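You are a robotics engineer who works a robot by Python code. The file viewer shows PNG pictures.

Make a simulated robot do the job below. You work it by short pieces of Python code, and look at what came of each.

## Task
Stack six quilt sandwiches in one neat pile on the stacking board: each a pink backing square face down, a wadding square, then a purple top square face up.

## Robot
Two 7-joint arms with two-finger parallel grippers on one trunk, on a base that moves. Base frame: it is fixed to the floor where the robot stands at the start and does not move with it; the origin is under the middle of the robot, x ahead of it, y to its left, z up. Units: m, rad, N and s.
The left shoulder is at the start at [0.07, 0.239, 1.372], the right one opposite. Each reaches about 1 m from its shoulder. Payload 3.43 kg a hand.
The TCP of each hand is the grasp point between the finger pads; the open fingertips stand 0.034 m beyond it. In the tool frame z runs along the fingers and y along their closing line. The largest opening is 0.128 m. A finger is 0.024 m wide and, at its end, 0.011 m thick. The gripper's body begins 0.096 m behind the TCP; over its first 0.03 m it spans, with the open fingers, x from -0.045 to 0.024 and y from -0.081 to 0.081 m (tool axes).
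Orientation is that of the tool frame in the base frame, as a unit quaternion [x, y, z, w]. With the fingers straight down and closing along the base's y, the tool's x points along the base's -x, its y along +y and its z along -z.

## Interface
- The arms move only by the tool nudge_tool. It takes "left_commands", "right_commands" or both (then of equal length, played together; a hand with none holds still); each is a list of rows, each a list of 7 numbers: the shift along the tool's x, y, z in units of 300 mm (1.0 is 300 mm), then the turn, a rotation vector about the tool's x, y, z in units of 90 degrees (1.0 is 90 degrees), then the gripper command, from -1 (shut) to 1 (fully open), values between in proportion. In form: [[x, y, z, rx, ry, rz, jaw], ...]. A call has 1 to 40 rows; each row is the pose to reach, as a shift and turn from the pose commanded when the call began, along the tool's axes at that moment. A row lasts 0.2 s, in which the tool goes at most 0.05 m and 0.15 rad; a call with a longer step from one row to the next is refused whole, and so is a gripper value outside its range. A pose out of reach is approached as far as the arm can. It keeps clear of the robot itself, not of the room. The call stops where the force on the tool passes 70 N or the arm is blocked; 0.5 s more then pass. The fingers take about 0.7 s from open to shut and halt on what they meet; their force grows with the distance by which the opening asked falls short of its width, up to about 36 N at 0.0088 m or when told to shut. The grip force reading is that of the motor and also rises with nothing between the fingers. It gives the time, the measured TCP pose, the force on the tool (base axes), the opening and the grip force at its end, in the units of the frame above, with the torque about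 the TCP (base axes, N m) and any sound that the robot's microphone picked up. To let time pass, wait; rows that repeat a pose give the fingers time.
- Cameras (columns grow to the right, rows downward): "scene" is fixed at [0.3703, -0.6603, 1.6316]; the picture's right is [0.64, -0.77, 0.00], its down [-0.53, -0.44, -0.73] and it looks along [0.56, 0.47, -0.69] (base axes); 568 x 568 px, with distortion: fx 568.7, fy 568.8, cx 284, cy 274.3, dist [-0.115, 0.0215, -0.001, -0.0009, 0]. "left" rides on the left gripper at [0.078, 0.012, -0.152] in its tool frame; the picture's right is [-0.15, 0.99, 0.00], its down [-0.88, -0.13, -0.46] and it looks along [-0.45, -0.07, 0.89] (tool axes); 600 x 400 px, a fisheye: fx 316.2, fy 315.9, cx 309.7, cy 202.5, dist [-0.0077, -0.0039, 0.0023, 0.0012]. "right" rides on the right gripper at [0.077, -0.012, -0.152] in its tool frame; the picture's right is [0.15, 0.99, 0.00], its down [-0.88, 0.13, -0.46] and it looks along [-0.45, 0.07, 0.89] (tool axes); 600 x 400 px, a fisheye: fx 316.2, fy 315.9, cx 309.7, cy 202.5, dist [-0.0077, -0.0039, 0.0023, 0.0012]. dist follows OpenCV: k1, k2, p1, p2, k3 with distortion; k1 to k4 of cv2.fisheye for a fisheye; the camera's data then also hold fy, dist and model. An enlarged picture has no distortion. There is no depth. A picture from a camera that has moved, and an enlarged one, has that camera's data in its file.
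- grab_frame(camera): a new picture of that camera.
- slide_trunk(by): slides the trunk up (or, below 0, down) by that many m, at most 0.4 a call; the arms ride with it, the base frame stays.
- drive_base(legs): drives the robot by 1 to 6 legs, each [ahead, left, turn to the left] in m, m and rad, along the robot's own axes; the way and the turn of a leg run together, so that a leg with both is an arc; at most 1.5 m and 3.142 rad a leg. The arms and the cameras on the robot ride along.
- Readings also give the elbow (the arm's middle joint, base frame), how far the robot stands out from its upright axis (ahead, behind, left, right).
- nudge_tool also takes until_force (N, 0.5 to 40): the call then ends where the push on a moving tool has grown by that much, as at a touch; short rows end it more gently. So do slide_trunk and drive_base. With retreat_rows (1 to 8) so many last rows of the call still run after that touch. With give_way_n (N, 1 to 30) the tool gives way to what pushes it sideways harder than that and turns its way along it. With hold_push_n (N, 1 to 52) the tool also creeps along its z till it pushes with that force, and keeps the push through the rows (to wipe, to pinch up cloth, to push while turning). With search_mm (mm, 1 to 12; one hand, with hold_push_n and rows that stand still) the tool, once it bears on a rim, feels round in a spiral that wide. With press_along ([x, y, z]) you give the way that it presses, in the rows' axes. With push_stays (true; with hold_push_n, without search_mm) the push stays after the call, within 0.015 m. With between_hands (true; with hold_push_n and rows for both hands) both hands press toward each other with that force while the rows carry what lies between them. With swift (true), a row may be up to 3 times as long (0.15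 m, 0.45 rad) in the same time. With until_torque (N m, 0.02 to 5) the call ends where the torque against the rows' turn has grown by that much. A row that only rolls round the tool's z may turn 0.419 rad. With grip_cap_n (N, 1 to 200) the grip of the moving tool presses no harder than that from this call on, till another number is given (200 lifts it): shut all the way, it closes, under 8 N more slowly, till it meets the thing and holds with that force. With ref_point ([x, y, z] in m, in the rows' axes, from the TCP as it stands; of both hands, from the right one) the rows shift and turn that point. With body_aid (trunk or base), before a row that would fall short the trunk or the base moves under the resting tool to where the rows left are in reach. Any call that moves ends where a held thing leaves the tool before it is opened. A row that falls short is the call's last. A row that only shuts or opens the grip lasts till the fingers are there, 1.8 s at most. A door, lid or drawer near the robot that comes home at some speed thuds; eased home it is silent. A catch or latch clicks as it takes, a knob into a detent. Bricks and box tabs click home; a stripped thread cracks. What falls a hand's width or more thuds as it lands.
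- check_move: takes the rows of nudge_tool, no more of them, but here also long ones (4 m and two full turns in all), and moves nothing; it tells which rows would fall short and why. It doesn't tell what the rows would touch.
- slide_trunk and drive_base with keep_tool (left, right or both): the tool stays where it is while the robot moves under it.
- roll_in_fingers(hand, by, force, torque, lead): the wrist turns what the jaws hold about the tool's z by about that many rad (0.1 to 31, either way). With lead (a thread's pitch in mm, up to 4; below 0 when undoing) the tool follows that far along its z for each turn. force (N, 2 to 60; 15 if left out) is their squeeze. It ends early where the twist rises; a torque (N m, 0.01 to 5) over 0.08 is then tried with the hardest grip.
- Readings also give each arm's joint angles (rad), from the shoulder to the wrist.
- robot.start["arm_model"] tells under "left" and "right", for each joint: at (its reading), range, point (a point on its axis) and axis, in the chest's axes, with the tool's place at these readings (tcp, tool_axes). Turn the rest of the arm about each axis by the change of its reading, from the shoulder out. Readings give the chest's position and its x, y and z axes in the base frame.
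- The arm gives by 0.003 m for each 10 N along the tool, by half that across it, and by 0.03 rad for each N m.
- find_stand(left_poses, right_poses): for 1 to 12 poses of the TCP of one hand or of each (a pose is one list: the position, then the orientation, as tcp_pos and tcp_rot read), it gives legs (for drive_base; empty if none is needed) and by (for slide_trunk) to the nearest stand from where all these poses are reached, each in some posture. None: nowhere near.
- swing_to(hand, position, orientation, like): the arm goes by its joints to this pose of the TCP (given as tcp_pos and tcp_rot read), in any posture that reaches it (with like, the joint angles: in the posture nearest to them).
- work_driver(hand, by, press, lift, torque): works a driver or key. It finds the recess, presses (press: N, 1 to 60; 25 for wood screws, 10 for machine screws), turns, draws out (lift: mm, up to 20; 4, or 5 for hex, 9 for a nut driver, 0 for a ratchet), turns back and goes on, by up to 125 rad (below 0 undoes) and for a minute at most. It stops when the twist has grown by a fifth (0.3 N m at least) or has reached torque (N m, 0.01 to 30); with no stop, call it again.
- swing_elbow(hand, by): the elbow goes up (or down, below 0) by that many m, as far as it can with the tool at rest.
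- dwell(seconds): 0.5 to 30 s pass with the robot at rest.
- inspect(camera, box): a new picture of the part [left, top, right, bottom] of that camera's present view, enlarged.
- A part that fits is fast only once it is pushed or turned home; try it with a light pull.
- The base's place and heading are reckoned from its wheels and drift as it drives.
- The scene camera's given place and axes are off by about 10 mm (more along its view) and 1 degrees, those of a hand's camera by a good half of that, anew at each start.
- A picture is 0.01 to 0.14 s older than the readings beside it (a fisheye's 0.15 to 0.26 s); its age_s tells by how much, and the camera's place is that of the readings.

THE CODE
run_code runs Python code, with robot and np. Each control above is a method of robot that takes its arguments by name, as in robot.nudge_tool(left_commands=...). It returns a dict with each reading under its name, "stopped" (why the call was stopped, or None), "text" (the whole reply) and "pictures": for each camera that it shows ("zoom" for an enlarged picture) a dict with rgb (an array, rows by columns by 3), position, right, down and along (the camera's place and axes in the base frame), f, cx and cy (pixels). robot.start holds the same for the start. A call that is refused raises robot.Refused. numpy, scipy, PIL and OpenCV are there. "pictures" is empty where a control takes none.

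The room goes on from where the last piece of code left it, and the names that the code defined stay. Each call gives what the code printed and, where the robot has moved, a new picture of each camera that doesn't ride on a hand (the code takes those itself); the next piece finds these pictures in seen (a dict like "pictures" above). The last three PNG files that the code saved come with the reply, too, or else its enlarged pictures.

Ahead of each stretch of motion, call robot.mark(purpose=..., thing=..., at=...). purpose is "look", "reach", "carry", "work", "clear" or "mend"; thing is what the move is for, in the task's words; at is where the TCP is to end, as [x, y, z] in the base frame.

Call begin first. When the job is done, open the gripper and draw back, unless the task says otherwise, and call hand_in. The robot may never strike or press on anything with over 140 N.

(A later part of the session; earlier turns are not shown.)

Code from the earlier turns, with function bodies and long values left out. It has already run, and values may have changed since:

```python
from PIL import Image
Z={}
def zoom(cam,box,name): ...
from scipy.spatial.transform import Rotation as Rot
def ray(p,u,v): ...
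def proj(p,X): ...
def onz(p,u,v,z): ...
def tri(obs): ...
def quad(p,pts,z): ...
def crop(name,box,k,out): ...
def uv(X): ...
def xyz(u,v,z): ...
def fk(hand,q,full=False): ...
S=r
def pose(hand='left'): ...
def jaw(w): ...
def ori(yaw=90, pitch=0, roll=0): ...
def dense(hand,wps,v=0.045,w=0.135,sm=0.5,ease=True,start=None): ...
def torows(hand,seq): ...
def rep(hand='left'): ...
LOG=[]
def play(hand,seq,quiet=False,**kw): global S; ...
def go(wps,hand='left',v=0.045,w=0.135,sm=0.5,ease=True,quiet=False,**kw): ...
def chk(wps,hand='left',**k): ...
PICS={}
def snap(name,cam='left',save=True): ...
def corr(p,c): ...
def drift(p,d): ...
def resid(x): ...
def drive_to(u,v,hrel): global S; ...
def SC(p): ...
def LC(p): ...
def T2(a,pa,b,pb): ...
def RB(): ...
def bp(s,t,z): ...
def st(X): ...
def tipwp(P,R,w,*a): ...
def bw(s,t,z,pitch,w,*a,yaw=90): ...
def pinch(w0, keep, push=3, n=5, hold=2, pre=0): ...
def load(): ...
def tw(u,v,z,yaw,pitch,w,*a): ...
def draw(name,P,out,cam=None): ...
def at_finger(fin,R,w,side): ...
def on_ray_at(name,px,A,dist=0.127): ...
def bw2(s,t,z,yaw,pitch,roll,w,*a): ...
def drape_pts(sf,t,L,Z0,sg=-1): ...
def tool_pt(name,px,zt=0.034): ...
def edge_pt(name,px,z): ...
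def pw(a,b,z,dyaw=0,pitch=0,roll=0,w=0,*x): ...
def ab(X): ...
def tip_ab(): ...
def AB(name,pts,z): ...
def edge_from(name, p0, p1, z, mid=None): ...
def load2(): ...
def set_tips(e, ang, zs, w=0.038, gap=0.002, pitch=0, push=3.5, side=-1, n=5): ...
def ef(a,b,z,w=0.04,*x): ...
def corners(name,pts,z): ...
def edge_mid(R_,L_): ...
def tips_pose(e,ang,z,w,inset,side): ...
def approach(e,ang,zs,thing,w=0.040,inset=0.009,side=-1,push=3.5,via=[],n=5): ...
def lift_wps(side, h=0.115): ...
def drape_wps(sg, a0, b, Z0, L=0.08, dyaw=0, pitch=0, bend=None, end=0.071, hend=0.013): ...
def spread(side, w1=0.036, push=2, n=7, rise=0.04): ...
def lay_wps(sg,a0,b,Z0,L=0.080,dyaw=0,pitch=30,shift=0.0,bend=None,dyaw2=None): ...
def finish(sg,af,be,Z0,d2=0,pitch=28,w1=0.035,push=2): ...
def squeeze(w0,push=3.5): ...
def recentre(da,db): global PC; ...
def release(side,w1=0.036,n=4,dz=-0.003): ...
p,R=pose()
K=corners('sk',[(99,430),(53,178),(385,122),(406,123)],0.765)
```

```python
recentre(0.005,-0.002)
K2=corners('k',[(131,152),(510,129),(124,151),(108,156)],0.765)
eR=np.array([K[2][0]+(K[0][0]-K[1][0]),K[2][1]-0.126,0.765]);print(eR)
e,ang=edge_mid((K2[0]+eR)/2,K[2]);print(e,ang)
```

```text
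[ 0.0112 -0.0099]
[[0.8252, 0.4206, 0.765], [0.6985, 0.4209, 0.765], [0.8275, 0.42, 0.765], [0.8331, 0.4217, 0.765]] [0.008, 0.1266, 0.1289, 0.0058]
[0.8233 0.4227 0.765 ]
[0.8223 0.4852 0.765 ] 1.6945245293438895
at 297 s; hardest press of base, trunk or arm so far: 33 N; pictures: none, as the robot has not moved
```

```python
approach(e[:2],ang,0.763,'pink backing square 4',w=0.040,inset=0.0095,side=-1,push=3.5)
snap('a',save=False);zoom('left',[170,40,450,320],'d');zoom('scene',[200,270,300,370],'sk');zoom('scene',[205,320,335,450],'sd')
```

```text
every row is in reach
left t 300.8 stop None tcp [0.7933 0.4839 0.7969] z-axis [ 0.0035  0.0027 -1.    ] y [-0.9996 -0.0291 -0.0036] F [-0.3229  1.2593  3.7   ] w 0.0402 g 0.1 elbow [0.4819 0.4238 1.1537] q [-0.518, 0.967, 0.344, 1.386, 1.084, -1.246, 1.503] []
Fz -3.7 load y 0.0104 tip [0.7935 0.484  0.7629]
at 301 s; hardest press of base, trunk or arm so far: 33 N; pictures: scene, d.png, sk.png, sd.png
```

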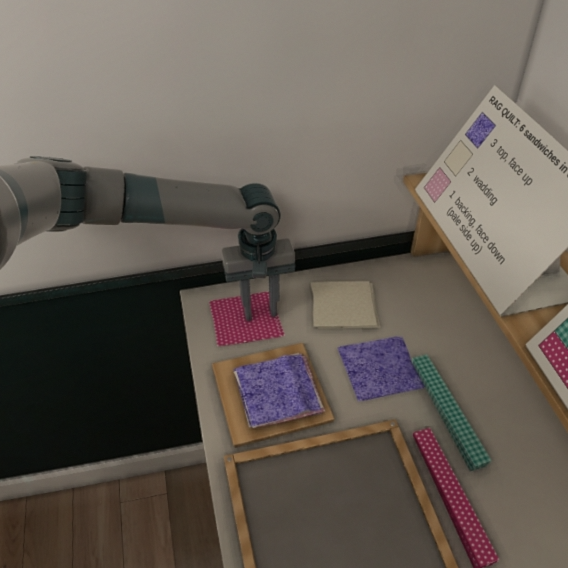

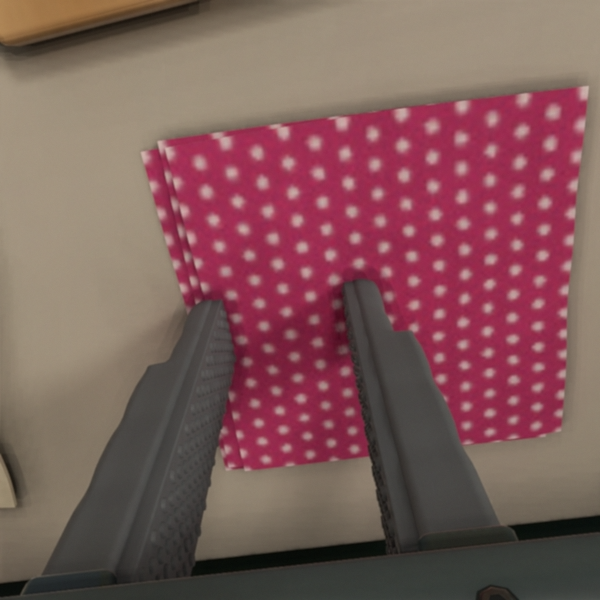

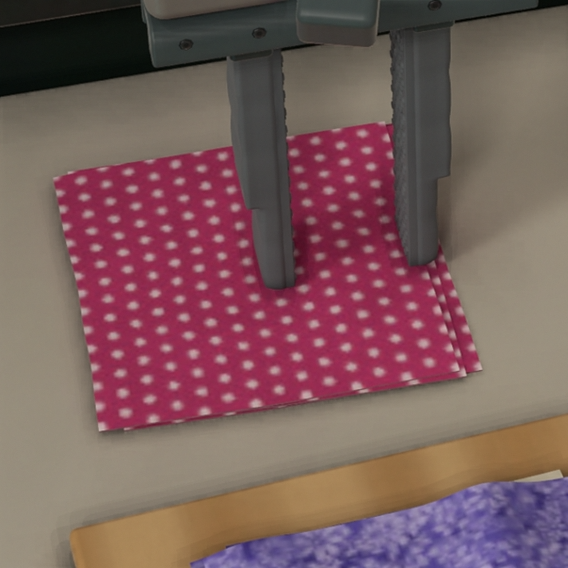

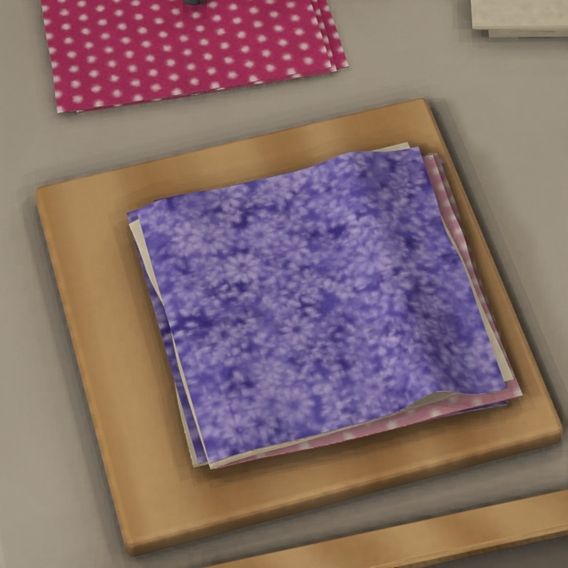

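```python
p,R=pose();y=R.apply([0,1,0]);y[2]=0
R2=ori(90+ang)
q=p+R.apply([0,0,0.034])+y*0.0045
play('left',[tipwp(q-y*0.0035+[0,0,0.003],R2,0.04),tipwp(q+[0,0,0.003],R2,0.04)],quiet=True)
play('left',[tipwp(q+[0,0,0.001],R2,0.04)]*5,hold_push_n=3.5,quiet=True);load2()
snap('a',save=False);zoom('left',[170,40,450,320],'d0')
squeeze(0.040,3.5);print(S['left_width'])
snap('a',save=False);zoom('left',[170,40,450,320],'d');zoom('scene',[200,270,300,370],'sk')
```

```text
Fz -4.7 load y -0.0025 tip [0.7892 0.4842 0.7626]
left t 304.6 stop None tcp [0.7896 0.4846 0.7966] z-axis [-0.0081  0.0017 -1.    ] y [-0.9996 -0.0282  0.008 ] F [ 0.9201 -0.0579  3.3   ] w 0.0021 g 36.3 elbow [0.4798 0.4263 1.1535] q [-0.522, 0.967, 0.344, 1.388, 1.084, -1.255, 1.504] []
Fz -3.3 load y 0.0109 tip [0.7893 0.4846 0.7626]
0.0021
at 305 s; hardest press of base, trunk or arm so far: 33 N; pictures: scene, d0.png, d.png, sk.png
```

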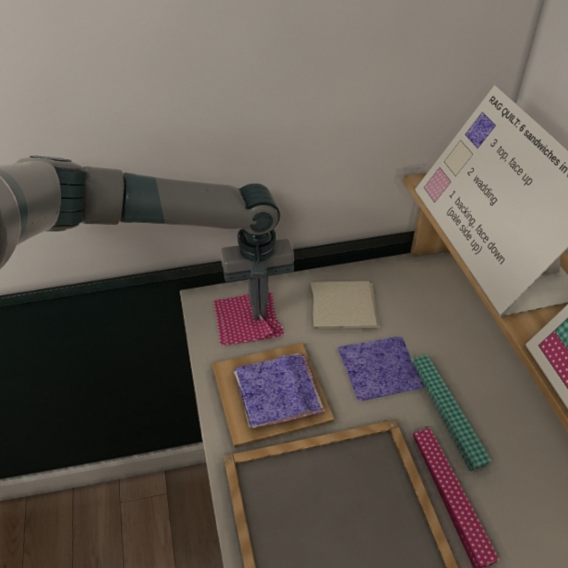

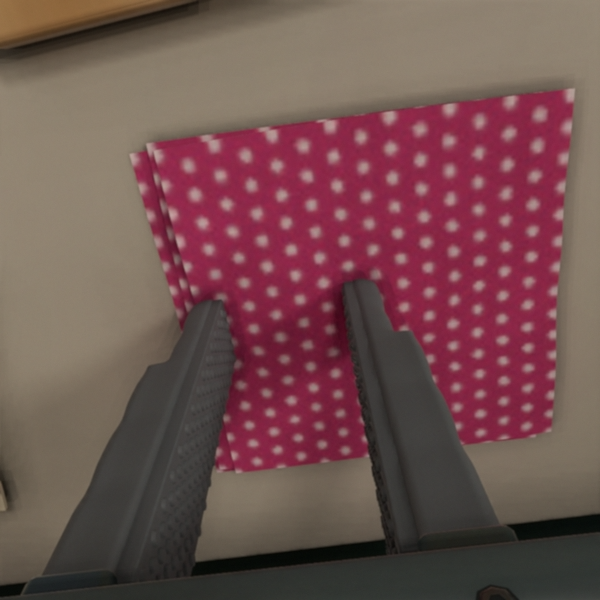

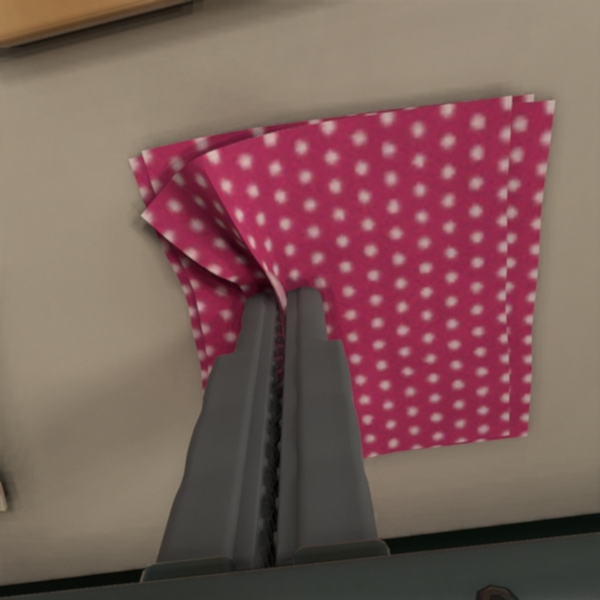

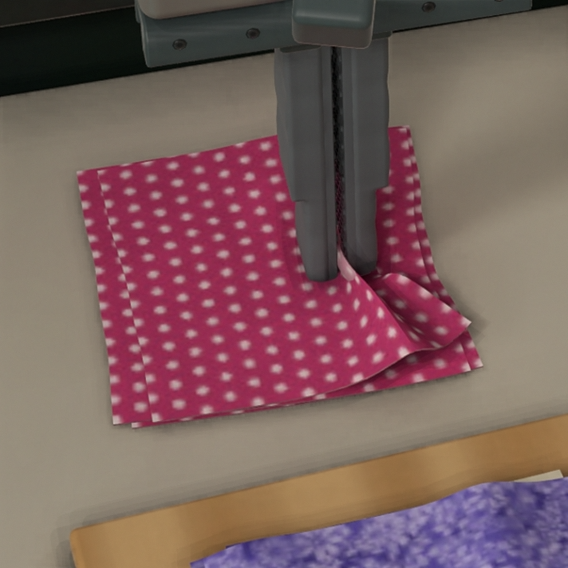

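```python
Z0=0.789
wps=lift_wps(-1,0.130)+[pw(0.064,0,Z0+0.10,0)]
robot.mark(purpose='carry',thing='pink backing square 4',at=list(pw(-0.01,0,Z0+0.013,0,45)[0]))
chk(wps,v=0.038)
go(wps,v=0.038)
snap('a',save=False);zoom('scene',[270,310,370,410],'sh');zoom('left',[230,40,380,190],'h');zoom('scene',[200,270,300,370],'sk')
```

```text
every row is in reach
left t 307.9 stop None tcp [0.8493 0.2889 0.9208] z-axis [ 0.0027  0.001  -1.    ] y [-0.9979 -0.0648 -0.0027] F [-0.8195 -0.2419  0.8   ] w 0.0021 g 36.3 elbow [0.5441 0.4359 1.1946] q [-0.342, 1.129, 0.136, 1.941, 1.094, -1.51, 2.182] []
at 309 s; hardest press of base, trunk or arm so far: 33 N; pictures: scene, sh.png, h.png, sk.png
```

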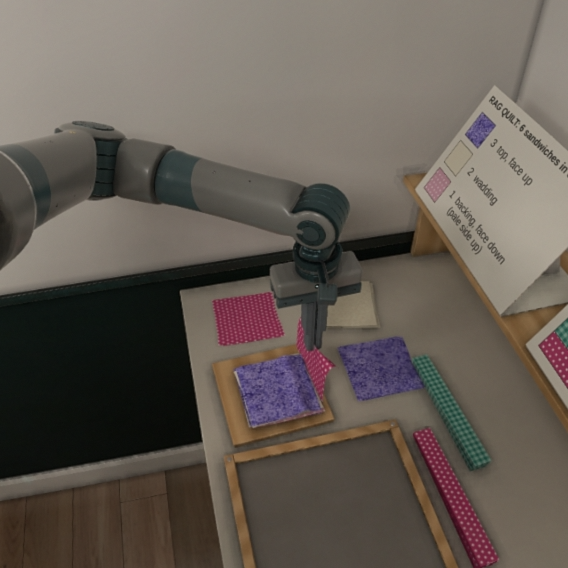

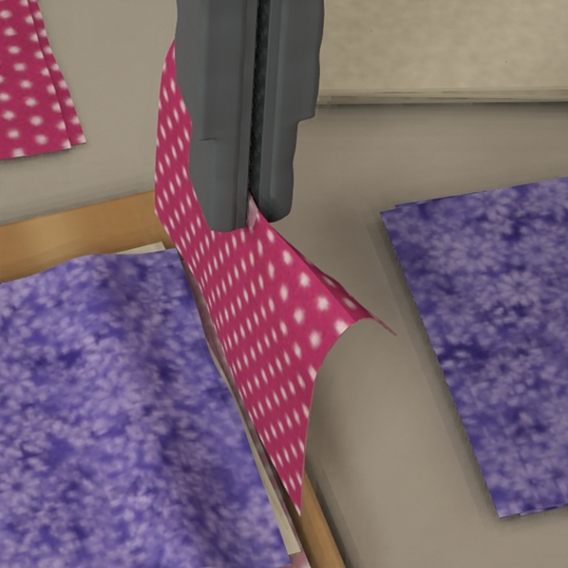

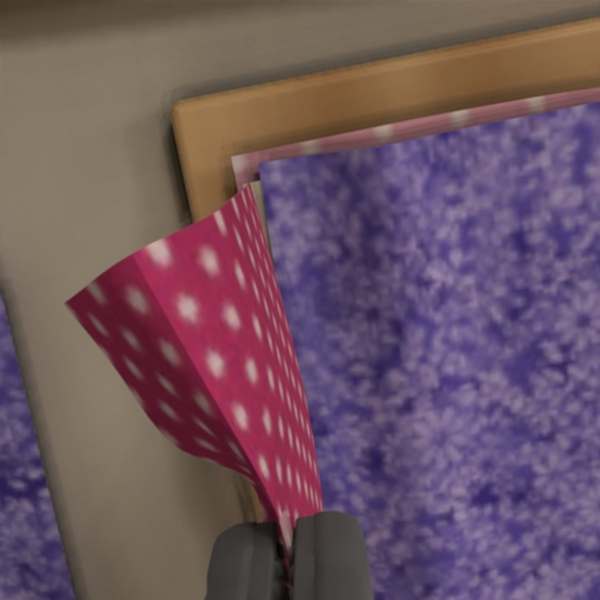

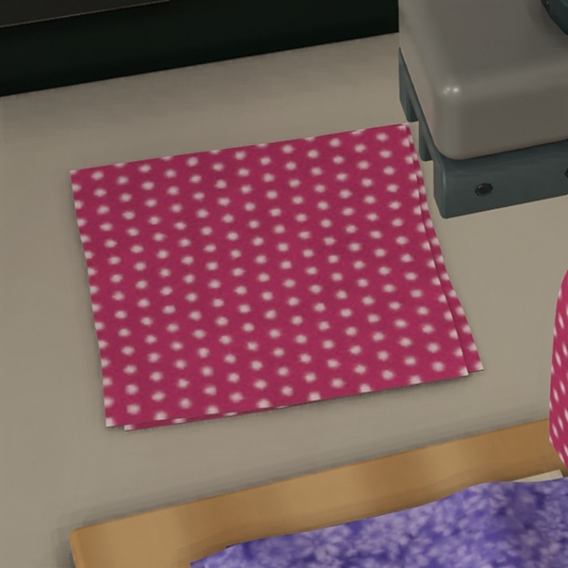

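```python
X1=ab(st(T2('sh',(299,516),'h',(247,183))));print(X1);print(ab(st(T2('sh',(396,335),'h',(66,302)))));print(tip_ab())
for z in (0.80,0.805,0.81): AB('sh',[(155,216)],z)
```

```text
[0.8592 0.2287 0.8085] [0.0009, 0.0009]
[ 0.064  -0.0603  0.8085]
[0.8879 0.2399 0.8764] [0.0009, 0.0009]
[ 0.0934 -0.0511  0.8764]
[0.0583 0.0005 0.8868]
sh [[0.056, 0.0689, 0.8]]
sh [[0.0548, 0.065, 0.805]]
sh [[0.0535, 0.0612, 0.81]]
at 309 s; hardest press of base, trunk or arm so far: 33 N; pictures: none, as the robot has not moved
```

```python
Z0=0.789
wps=[pw(0.0625,-0.002,Z0+0.083,-3,0,0,0,0.015),pw(0.0605,-0.002,Z0+0.073,-3,0,0,0,0.011),pw(0.0525,-0.002,Z0+0.063,-3,0,0,0,0.014),
     pw(0.0285,-0.001,Z0+0.045,-2,13),pw(0.0075,0,Z0+0.028,-1,31),pw(-0.008,0,Z0+0.016,0,45)]
chk(wps);go(wps,sm=0.35)
snap('a',save=False);zoom('scene',[205,320,335,450],'sd');zoom('left',[170,0,450,280],'d');print(tip_ab())
```

```text
every row is in reach
left t 311.5 stop None tcp [0.765  0.2795 0.8308] z-axis [ 0.7051  0.0503 -0.7073] y [-0.7056 -0.0492 -0.7069] F [-0.2812  0.5394  0.1   ] w 0.0021 g 36.1 elbow [0.2774 0.3258 1.1042] q [-0.838, 0.492, 0.346, 2.082, 0.216, -0.616, 2.112] []
[-0.0025 -0.0031  0.8068]
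at 312 s; hardest press of base, trunk or arm so far: 33 N; pictures: scene, sd.png, d.png
```

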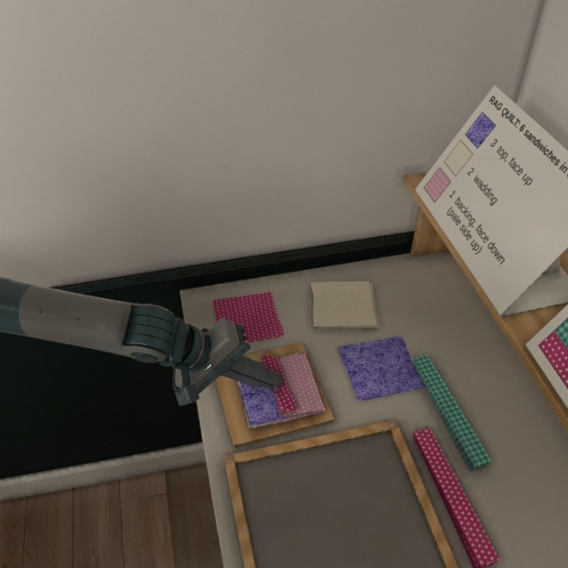

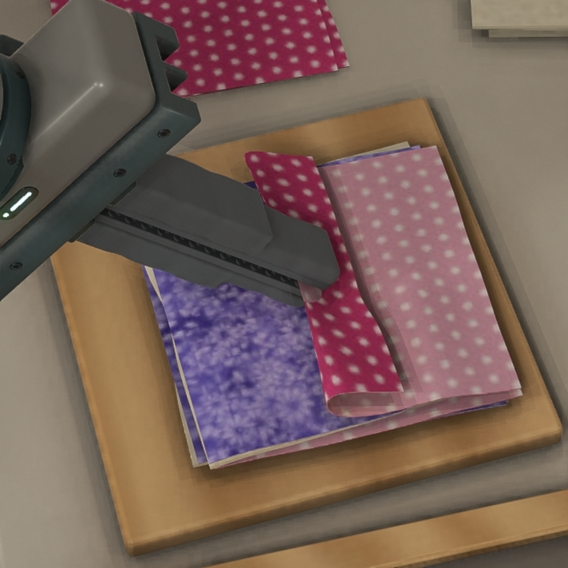

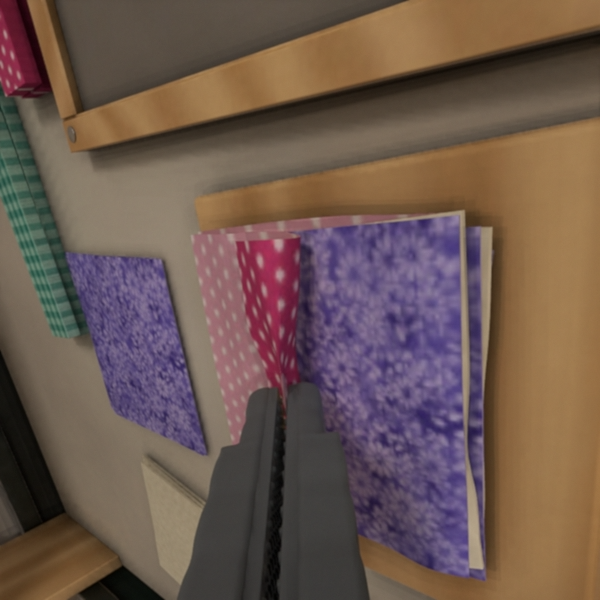

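```python
AB('sd',[(520,388),(436,146)],0.790)
r=robot.grab_frame(camera='left');print([k for k in r.keys()]);print(r['text'][:600])
```

```text
sd [[0.0655, -0.0654, 0.79], [0.0689, 0.0602, 0.79]]
['stopped', 'text', 'taken', 'pictures']
taken
at 312 s; hardest press of base, trunk or arm so far: 33 N; pictures: none, as the robot has not moved
```

```python
st0=robot.start
pc=st0['pictures']['left'] if 'left' in st0['pictures'] else None
print(pc is not None)
def campose(pc):
    M=np.array([pc['right'],pc['down'],pc['along']]).T
    return np.array(pc['position']),Rot.from_matrix(M)
if pc is not None:
    c,Rc=campose(pc);p0=np.array(st0['left_tcp_pos']);R0=Rot.from_quat(st0['left_tcp_rot'])
    CT=(R0.inv().apply(c-p0),R0.inv()*Rc);print(CT[0],CT[1].as_matrix().T.round(3))
    c,Rc=campose(r['pictures']['left']);Rt=Rc*CT[1].inv();pt=c-Rt.apply(CT[0]);p,R=pose()
    print(pt-p,(R.inv()*Rt).as_rotvec())
```

```text
True
[ 0.0769  0.0107 -0.1521] [[-0.144  0.99   0.001]
 [-0.88  -0.128 -0.457]
 [-0.452 -0.067  0.89 ]]
[-0.0003  0.0016 -0.0007] [-0.0035  0.0003  0.001 ]
at 312 s; hardest press of base, trunk or arm so far: 33 N; pictures: none, as the robot has not moved
```

```python
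_snap0=snap
def snap(name,cam='left',save=True):
    p=robot.grab_frame(camera=cam)['pictures'][cam]
    if cam=='left':
        c,Rc=campose(p);Rt=Rc*CT[1].inv();pt=c-Rt.apply(CT[0])
        d=np.linalg.norm(pt-pose()[0])
        if d>0.0015: print('reading was stale by',round(d,4))
        S['left_tcp_pos']=list(pt);S['left_tcp_rot']=list(Rt.as_quat())
    p['tcp']=pose();PICS[name]=p
    if save: Image.fromarray(p['rgb']).save(name+'.png')
    return p
snap('a',save=False)
robot.mark(purpose='work',thing='pink backing square 4',at=list(pw(-0.01,0,Z0+0.03,0,45)[0]))
p,R=pose();w0=S['left_width'];fin=p+R.apply([0,w0/2,0.034]);A_=pw(1,0,0)[0]-pw(0,0,0)[0]
seq=[at_finger(fin+A_*da+[0,0,dz],R,w,+1) for da,dz,w in [(-0.003,0,0.0),(-0.006,0,0.012),(-0.008,0,0.026),(-0.009,0,0.040)]]
play('left',seq,quiet=True)
snap('a',save=False);zoom('scene',[205,320,335,450],'sd');zoom('left',[170,0,450,280],'d');print(tip_ab())
```

```text
reading was stale by 0.0018
reading was stale by 0.0018
[ 0.0001 -0.0044  0.8194]
at 313 s; hardest press of base, trunk or arm so far: 33 N; pictures: scene, sd.png, d.png
```

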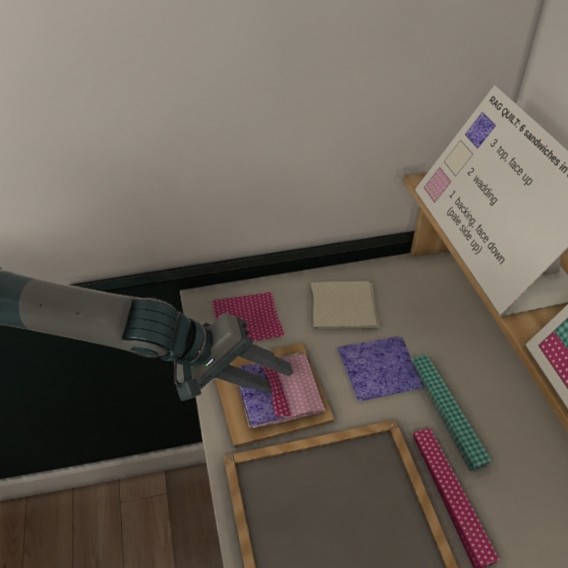

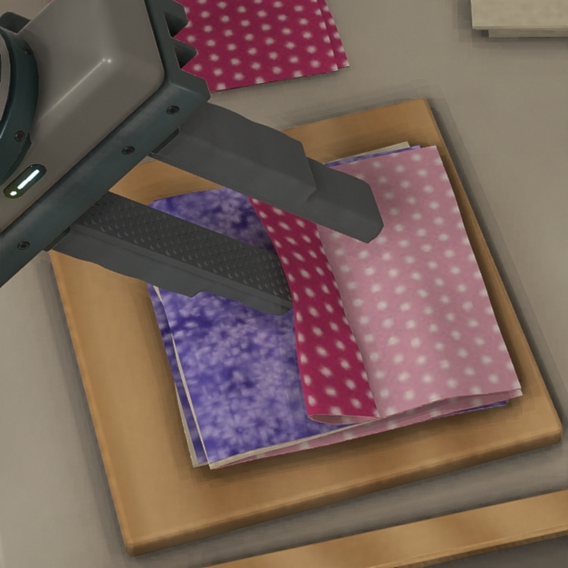

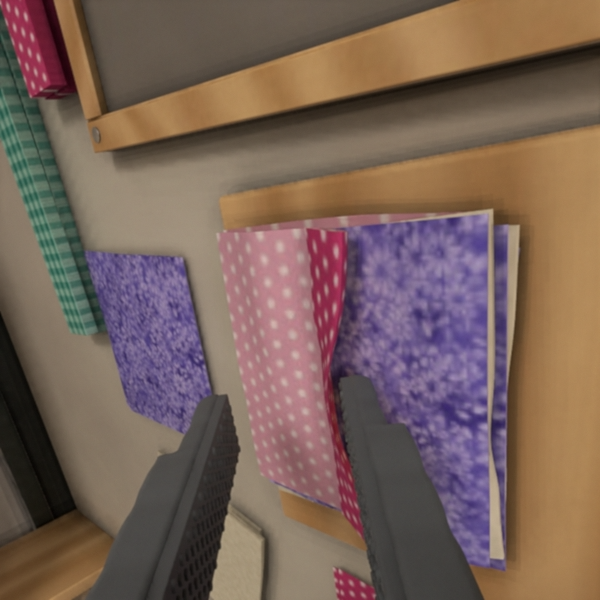

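```python
zoom('scene',[250,355,320,425],'s1');zoom('left',[270,80,390,260],'d1')
```

```text
at 313 s; hardest press of base, trunk or arm so far: 33 N; pictures: s1.png, d1.png
```

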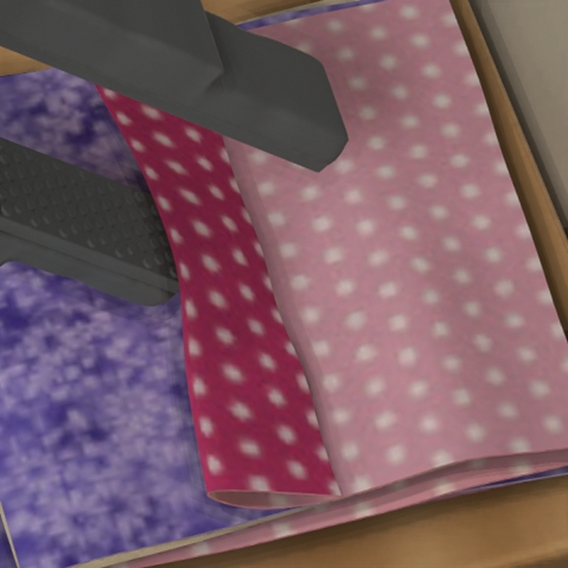

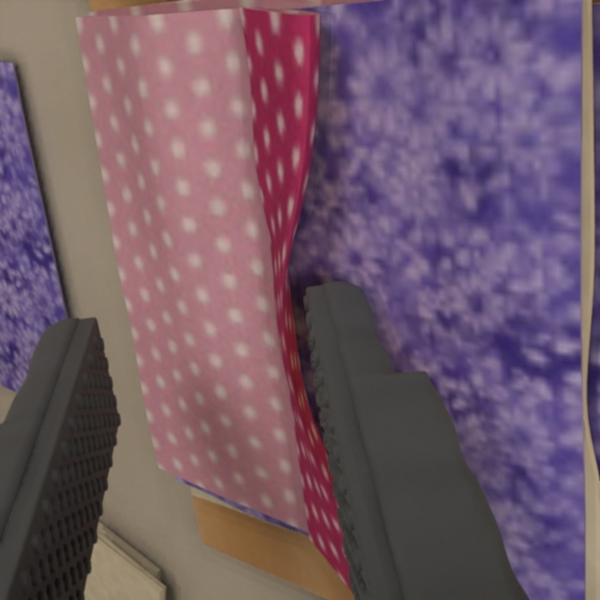

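```python
print(ab(st(T2('s1',(208,493),'d1',(319,14)))));print(ab(st(T2('s1',(341,495),'d1',(243,8)))))
def curve_match(sname,spts,kname,kpt):
    from scipy.interpolate import interp1d
    t=np.linspace(0,len(spts)-1,200);Q=interp1d(np.arange(len(spts)),np.array(spts,float),axis=0)(t)
    best=min(((tri([(SC(Z[sname]),*q),(LC(Z[kname]),*kpt)]),q) for q in Q),key=lambda x:x[0][1][0])
    print(kpt,best[1].round(),ab(st(best[0][0])).round(4),best[0][1])
apx=[(98,88),(130,145),(160,210),(178,280),(186,360),(197,430),(208,493)]
edg=[(222,137),(245,210),(275,295),(310,390),(341,495)]
for k in [(314,120),(300,200),(288,270),(296,340),(306,400)]: curve_match('s1',apx,'d1',k)
for k in [(252,120),(266,220),(274,300),(290,400),(303,500)]: curve_match('s1',edg,'d1',k)
p,R=pose();w=S['left_width']
for s_ in (1,-1): print(ab(st(p+R.apply([0,s_*w/2,0.034]))))
```

```text
[0.7745 0.2194 0.8036] [0.0001, 0.0001]
[-0.0211 -0.0638  0.8036]
[0.8034 0.2207 0.7924] [0.0003, 0.0003]
[ 0.0078 -0.0645  0.7924]
(314, 120) [195. 416.] [-0.0194 -0.0463  0.8058] [0.0001, 0.0001]
(300, 200) [185. 349.] [-0.0179 -0.0327  0.8103] [0.0001, 0.0001]
(288, 270) [179. 291.] [-0.0158 -0.0201  0.8135] [0.0001, 0.0001]
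(296, 340) [166. 235.] [-0.0148 -0.0048  0.8127] [0.0, 0.0]
(306, 400) [149. 186.] [-0.0152  0.0086  0.8125] [0.0001, 0.0001]
(252, 120) [314. 402.] [ 0.0078 -0.0427  0.7945] [0.0001, 0.0001]
(266, 220) [285. 323.] [ 0.0074 -0.0215  0.7946] [0.0, 0.0]
(274, 300) [260. 253.] [ 0.0066 -0.0036  0.7962] [0.0, 0.0]
(290, 400) [230. 163.] [0.0067 0.022  0.7953] [0.0001, 0.0001]
(303, 500) [222. 137.] [0.0067 0.0418 0.7924] [0.0083, 0.0083]
[-0.014  -0.0044  0.8052]
[ 0.0143 -0.0044  0.8336]
at 313 s; hardest press of base, trunk or arm so far: 33 N; pictures: none, as the robot has not moved
```

```python
def pin(a,b,z,w,dh,side=-1,dyaw=0):
    # finger `side` bears on its outer corner at (a,b,z); the other tip is dh higher
    pit=side*np.degrees(np.arcsin(dh/(w+0.0145)))
    P0,R,_=pw(a,b,z,dyaw,pit);C=P0+R.apply([0,0,0.034])
    return at_finger(C-R.apply([0,side*0.009,0]),R,w,side)
ZS=0.7862
wps=[pw(-0.017,-0.002,0.835,0,42,0,0.036,0.02),pw(0.008,-0.001,0.832,0,15,0,0.024),pin(0.054,0,0.806,0.02,0.008),pin(0.054,0,ZS+0.003,0.02,0.008)+(0.012,)]
print(ab(st(wps[-1][0]+wps[-1][1].apply([0,0.021,0.034]))))
robot.mark(purpose='work',thing='pink backing square 4',at=list(wps[-1][0]))
chk(wps);go(wps,sm=0.4,quiet=True)
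snap('a',save=False)
play('left',[pin(0.054,0,ZS+0.001,0.02,0.008)]*4,hold_push_n=2,quiet=True);load2()
snap('a',save=False);zoom('scene',[205,320,335,450],'sd');zoom('left',[170,0,450,280],'d');print(tip_ab())
```

```text
[ 0.0151 -0.      0.7985]
every row is in reach
reading was stale by 0.0015
Fz -0.7 load y -0.0252 tip [0.8264 0.2877 0.7888]
reading was stale by 0.0016
[ 0.0346 -0.      0.79  ]
at 317 s; hardest press of base, trunk or arm so far: 33 N; pictures: scene, sd.png, d.png
```

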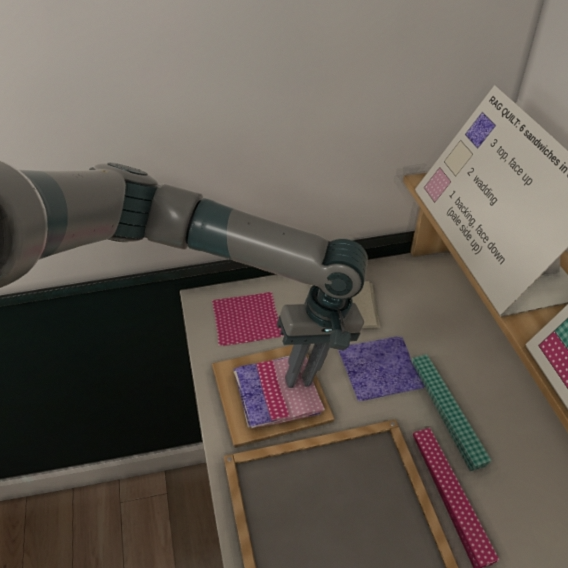

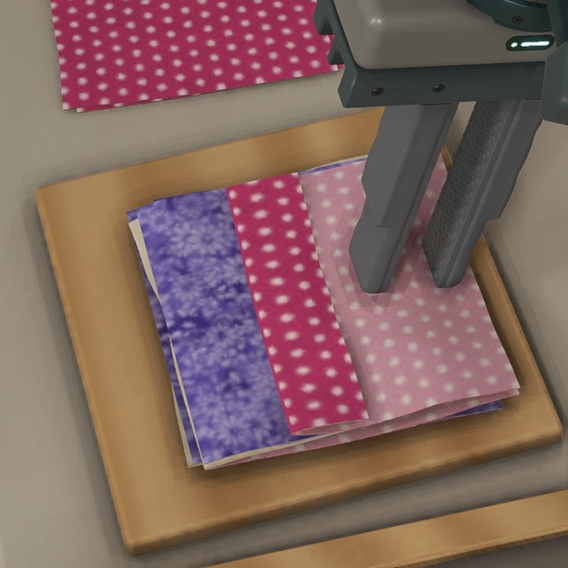

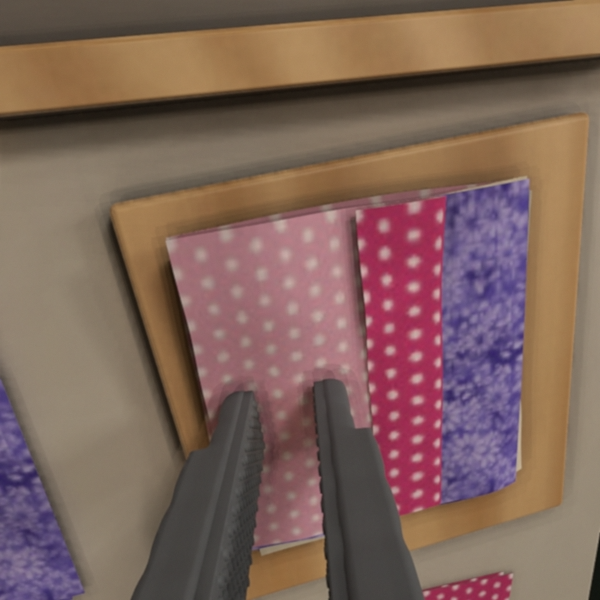

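```python
S['left_tcp_pos']=LOG[-1]['left_tcp_pos'];S['left_tcp_rot']=LOG[-1]['left_tcp_rot']
c,Rc=campose(PICS['a']);p,R=pose();CT=(R.inv().apply(c-p),R.inv()*Rc);print(CT[0])
def snap(name,cam='left',save=True):
    p=robot.grab_frame(camera=cam)['pictures'][cam]
    if cam=='left':
        c,Rc=campose(p);Rt=Rc*CT[1].inv();pt=c-Rt.apply(CT[0])
        d=np.linalg.norm(pt-pose()[0])
        if d>0.0025:
            print('reading was stale by',round(d,4));S['left_tcp_pos']=list(pt);S['left_tcp_rot']=list(Rt.as_quat())
    p['tcp']=pose();PICS[name]=p
    if save: Image.fromarray(p['rgb']).save(name+'.png')
    return p
zoom('scene',[255,385,305,435],'s1');zoom('left',[300,70,410,180],'d1')
print(ab(st(T2('sd',(291,432),'d',(445,197)))));print(ab(st(T2('sd',(368,418),'d',(356,211)))));print(ab(st(T2('sd',(519,387),'d',(167,240)))))
```

```text
[ 0.0773  0.0116 -0.1533]
[0.7678 0.2194 0.794 ] [0.0004, 0.0004]
[-0.0278 -0.0634  0.794 ]
[0.7988 0.2209 0.7921] [0.0003, 0.0003]
[ 0.0032 -0.064   0.7921]
[0.861  0.2235 0.7909] [0.0004, 0.0004]
[ 0.0654 -0.0656  0.7909]
at 317 s; hardest press of base, trunk or arm so far: 33 N; pictures: s1.png, d1.png
```

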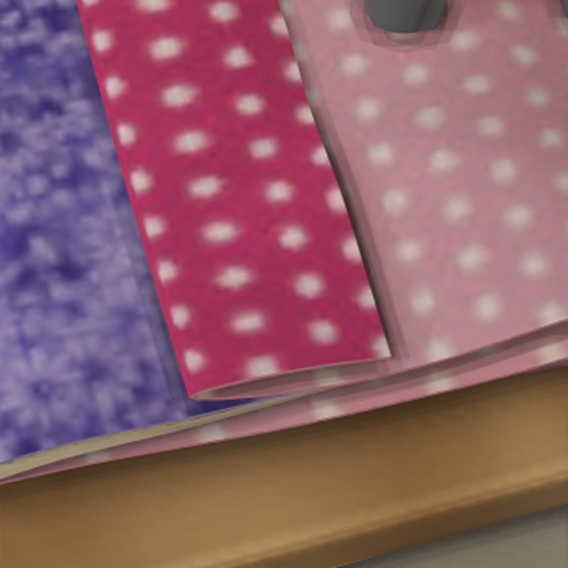

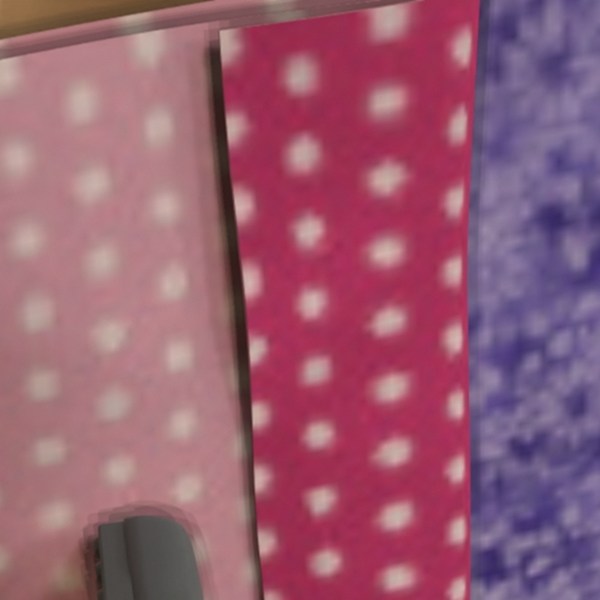

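```python
def dots(sn,A,kn,B):
    for a_,b_ in zip(A,B):
        X,e_=tri([(SC(Z[sn]),*a_),(LC(Z[kn]),*b_)]);print(ab(st(X)).round(4),e_[0],end=' | ')
    print()
dots('s1',[(194,360),(180,316),(167,270),(154,226),(139,180),(125,133),(113,87),(100,40)],'d1',[(462,47),(458,125),(455,200),(453,270),(454,338),(456,405),(456,468),(456,530)])
dots('s1',[(262,368),(247,322),(233,277),(219,231),(205,187),(191,141),(178,96),(165,47)],'d1',[(389,20),(386,102),(387,178),(387,251),(388,321),(391,387),(393,451),(396,515)])
dots('s1',[(323,331),(309,285),(292,237),(278,191),(262,147),(248,104),(236,56),(224,10)],'d1',[(301,74),(303,154),(309,230),(313,302),(316,371),(318,434),(321,499),(325,562)])
dots('s1',[(365,299),(350,248),(335,200),(319,155),(304,114),(292,70),(277,25)],'d1',[(236,127),(243,203),(252,281),(258,350),(260,413),(263,478),(266,541)])
dots('s1',[(440,349),(422,302),(408,251),(395,200),(381,153),(367,108),(354,64)],'d1',[(150,45),(159,127),(165,206),(174,282),(178,354),(183,424),(188,487)])
p,R=pose();w=S['left_width']
for s_ in (w/2,w/2+0.009,-w/2,-w/2-0.009): print(ab(st(p+R.apply([0,s_,0.034]))))
```

```text
[-0.0258 -0.0578  0.7937] 0.0002 | [-0.0257 -0.0489  0.7922] 0.0002 | [-0.0255 -0.04    0.7913] 0.0002 | [-0.0253 -0.0312  0.7904] 0.0002 | [-0.0255 -0.0222  0.7899] 0.0003 | [-0.0255 -0.0131  0.7898] 0.0002 | [-0.0252 -0.0043  0.7897] 0.0002 | [-0.025   0.0049  0.7896] 0.0003 | 
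[-0.0164 -0.0623  0.7944] 0.0002 | [-0.0162 -0.0532  0.793 ] 0.0003 | [-0.0162 -0.0444  0.7922] 0.0002 | [-0.016  -0.0355  0.7915] 0.0003 | [-0.016  -0.0266  0.7906] 0.0002 | [-0.016  -0.0178  0.7906] 0.0002 | [-0.0159 -0.009   0.7904] 0.0002 | [-0.0156 -0.      0.791 ] 0.0002 | 
[-0.0056 -0.0581  0.7936] 0.0003 | [-0.0054 -0.0492  0.7928] 0.0002 | [-0.0056 -0.0402  0.7925] 0.0003 | [-0.0055 -0.0313  0.7922] 0.0002 | [-0.0056 -0.0222  0.7912] 0.0002 | [-0.0056 -0.0136  0.7905] 0.0003 | [-0.0052 -0.0047  0.7909] 0.0003 | [-0.0049  0.0042  0.7912] 0.0002 | 
[ 0.0024 -0.0535  0.7921] 0.0003 | [ 0.0025 -0.0448  0.7929] 0.0004 | [ 0.0025 -0.0357  0.7929] 0.0002 | [ 0.0023 -0.0269  0.7925] 0.0002 | [ 0.0023 -0.0183  0.7913] 0.0004 | [ 0.0027 -0.0095  0.7909] 0.0003 | [ 0.0028 -0.0002  0.7901] 0.0003 | 
[ 0.0113 -0.064   0.7906] 0.0002 | [ 0.0111 -0.0549  0.7898] 0.0003 | [ 0.0115 -0.0459  0.7901] 0.0003 | [ 0.0118 -0.037   0.7911] 0.0002 | [ 0.0121 -0.028   0.7907] 0.0003 | [ 0.0124 -0.0188  0.7899] 0.0002 | [ 0.0127 -0.0102  0.7897] 0.0002 | 
[0.0251 0.0008 0.7913]
[0.0163 0.0009 0.7934]
[0.0455 0.0008 0.7864]
[0.0543 0.0008 0.7843]
at 317 s; hardest press of base, trunk or arm so far: 33 N; pictures: none, as the robot has not moved
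```

```python
def corner_z():
    p,R=pose();w=S['left_width']
    return ab(st(p+R.apply([0,-w/2-0.009,0.034]))),ab(st(p+R.apply([0,w/2,0.034])))
C,_=corner_z()
seq=[pin(C[0],C[1],C[2],w,dh) for w,dh in [(0.026,0.009),(0.033,0.0095),(0.040,0.009),(0.043,0.008),(0.043,0.007),(0.043,0.007)]]
play('left',seq,hold_push_n=3,quiet=True);load2();print(corner_z())
snap('a',save=False);zoom('scene',[205,320,335,450],'sd');zoom('left',[200,40,440,280],'d')
```

```text
Fz -1.9 load y -0.0182 tip [0.8155 0.2869 0.7893]
(array([0.0545, 0.0008, 0.7856]), array([0.0031, 0.0007, 0.7919]))
at 318 s; hardest press of base, trunk or arm so far: 33 N; pictures: scene, sd.png, d.png
```

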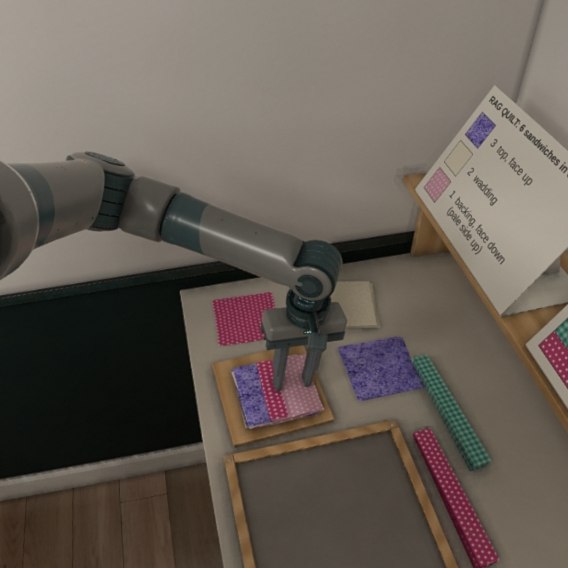

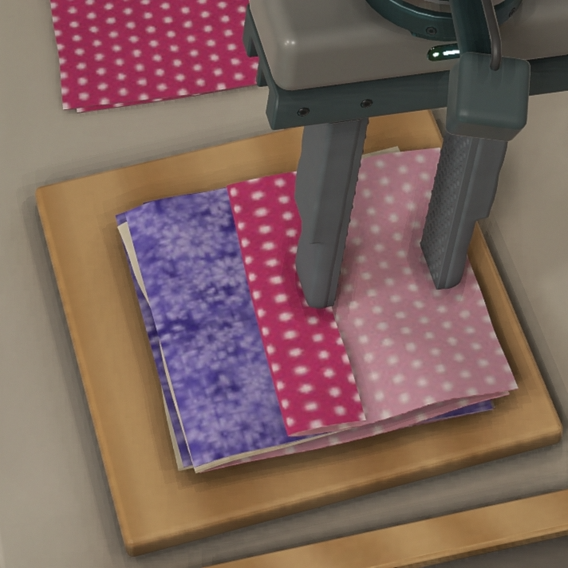

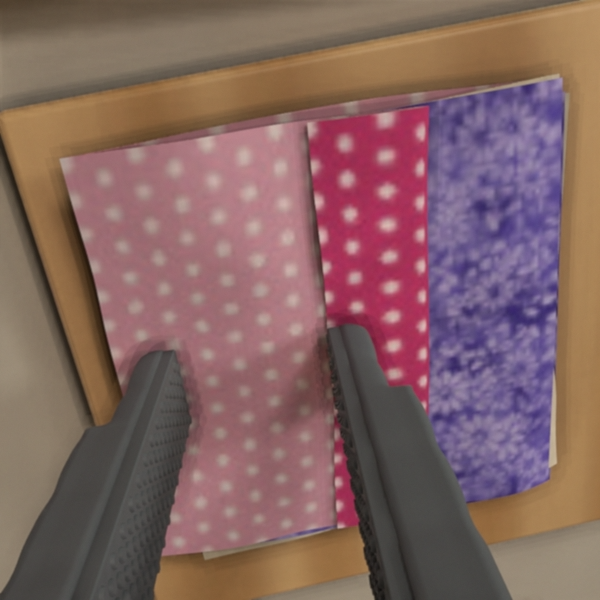

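```python
seq=[pin(0.0545,0.0008,0.7878,0.043,0.0030),pin(0.0545,0.0008,0.7875,0.043,0.0016)]+[pin(0.0545-0.001*k,0.0008,0.7875,0.043+0.005*k,0.0016) for k in (1,2,3)]
play('left',seq,quiet=True);print(S['left_force']);print(corner_z())
snap('a',save=False);zoom('scene',[205,320,335,450],'sd');zoom('left',[200,40,440,280],'d')
```

```text
[0.4, 0.6, 1.4]
(array([0.053 , 0.0015, 0.7866]), array([-0.0136,  0.0014,  0.7878]))
at 320 s; hardest press of base, trunk or arm so far: 33 N; pictures: scene, sd.png, d.png
```

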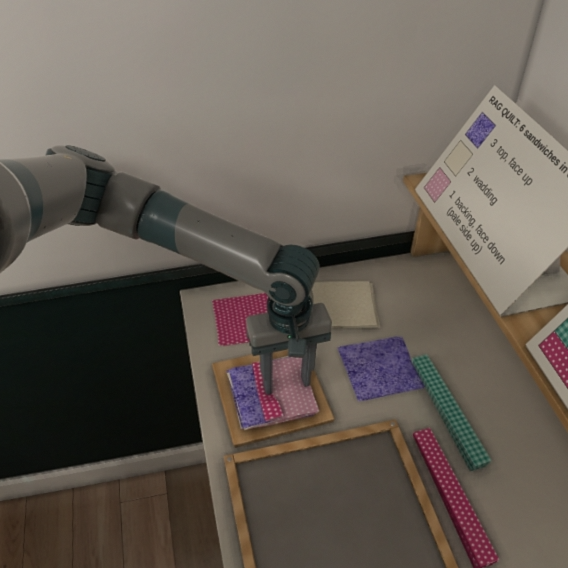

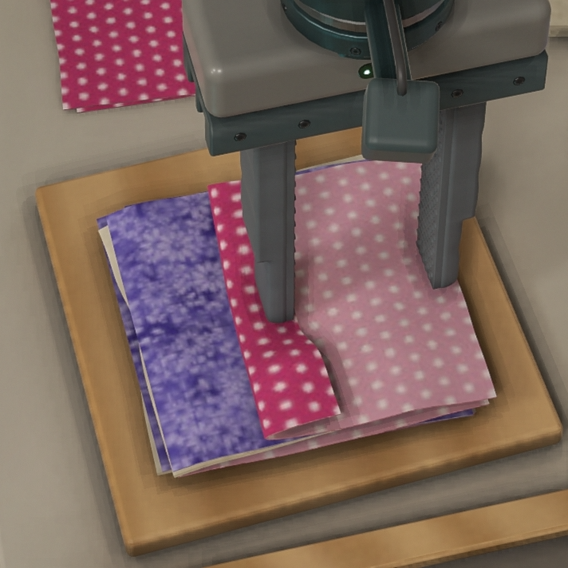

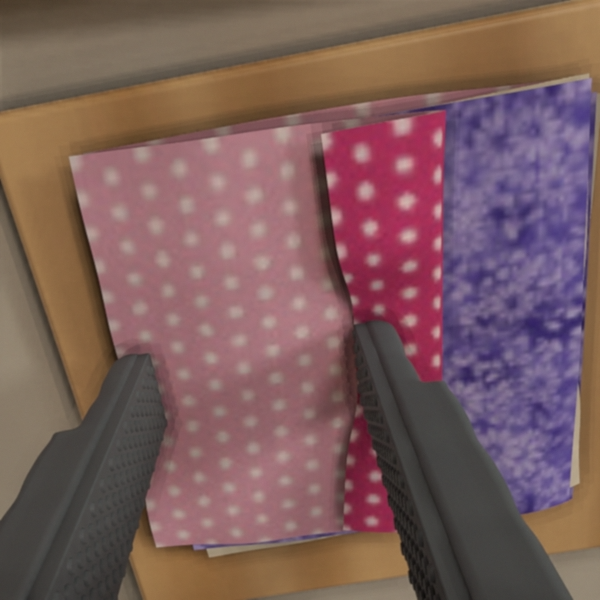

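```python
def pinp(a,b,z,w,pit,side,dyaw=0):
    P0,R,_=pw(a,b,z,dyaw,pit);C=P0+R.apply([0,0,0.034])
    return at_finger(C-R.apply([0,side*0.009,0]),R,w,side)
p,R=pose()
wps=[(p+[0,0,0.008],R,S['left_width'],0.012),pinp(-0.035,0,0.799,0.030,18,+1)]
robot.mark(purpose='mend',thing='pink backing square 4',at=list(wps[-1][0]))
go(wps,sm=0.3,quiet=True)
snap('a',save=False);zoom('scene',[205,320,335,450],'sd');zoom('left',[200,40,440,280],'d');zoom('scene',[245,380,300,435],'s1')
```

```text
at 321 s; hardest press of base, trunk or arm so far: 33 N; pictures: scene, sd.png, d.png, s1.png
```

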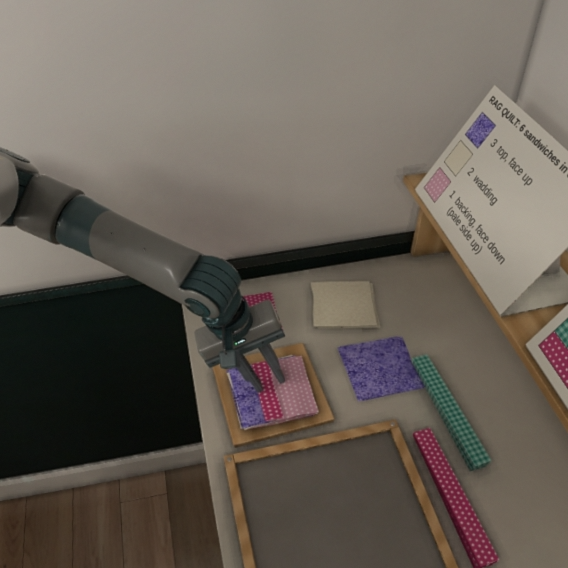

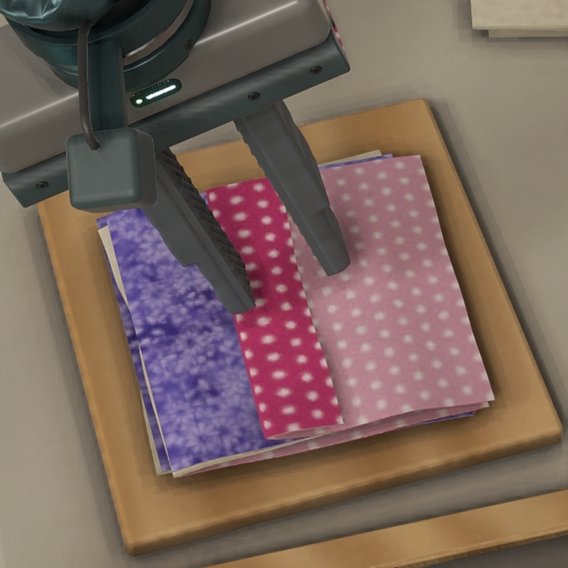

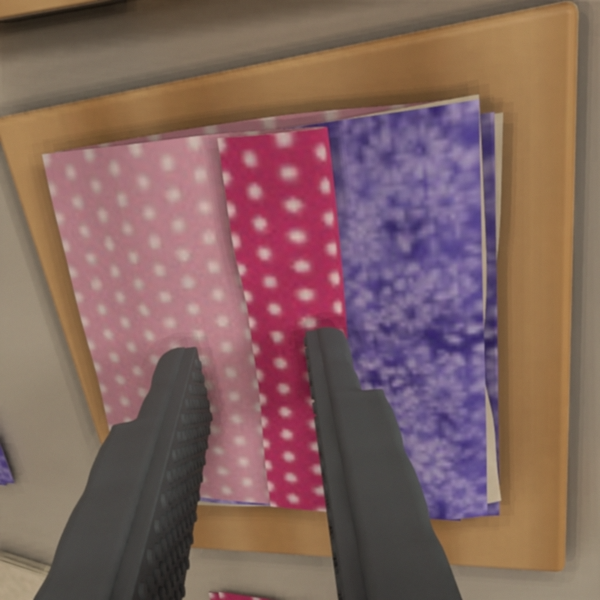

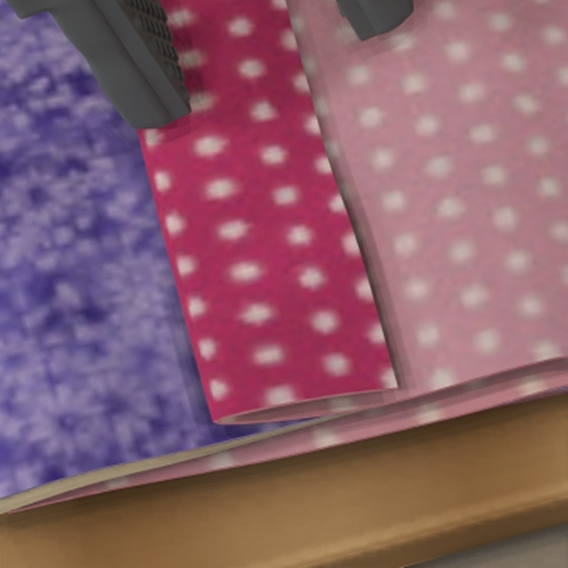

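```python
AB('sd',[(265,438),(342,424),(494,400),(420,156),(207,192)],0.791);AB('sd',[(178,470),(108,216),(391,153)],0.789)
play('left',[pinp(-0.0335,0,0.7915,0.030,18,+1)],quiet=True)
play('left',[pinp(-0.0335,0,0.7865,0.030,18,+1)]*3,hold_push_n=4,quiet=True);load2()
p,R=pose();w=S['left_width']
for s_ in (w/2+0.009,w/2,-w/2): print(ab(st(p+R.apply([0,s_,0.034]))))
snap('a',save=False);zoom('scene',[235,365,305,435],'s1');zoom('left',[230,70,390,230],'d1')
```

```text
sd [[-0.0381, -0.061, 0.791], [-0.0074, -0.063, 0.791], [0.0536, -0.0685, 0.791], [0.0604, 0.056, 0.791], [-0.0329, 0.0616, 0.791]]
sd [[-0.0738, -0.0646, 0.789], [-0.0759, 0.062, 0.789], [0.0492, 0.0624, 0.789]]
Fz -4.1 load y 0.0232 tip [0.781  0.2825 0.7931]
[-0.0331 -0.0014  0.7858]
[-0.0245 -0.0013  0.7886]
[ 0.0037 -0.0012  0.7977]
at 323 s; hardest press of base, trunk or arm so far: 33 N; pictures: scene, s1.png, d1.png
```

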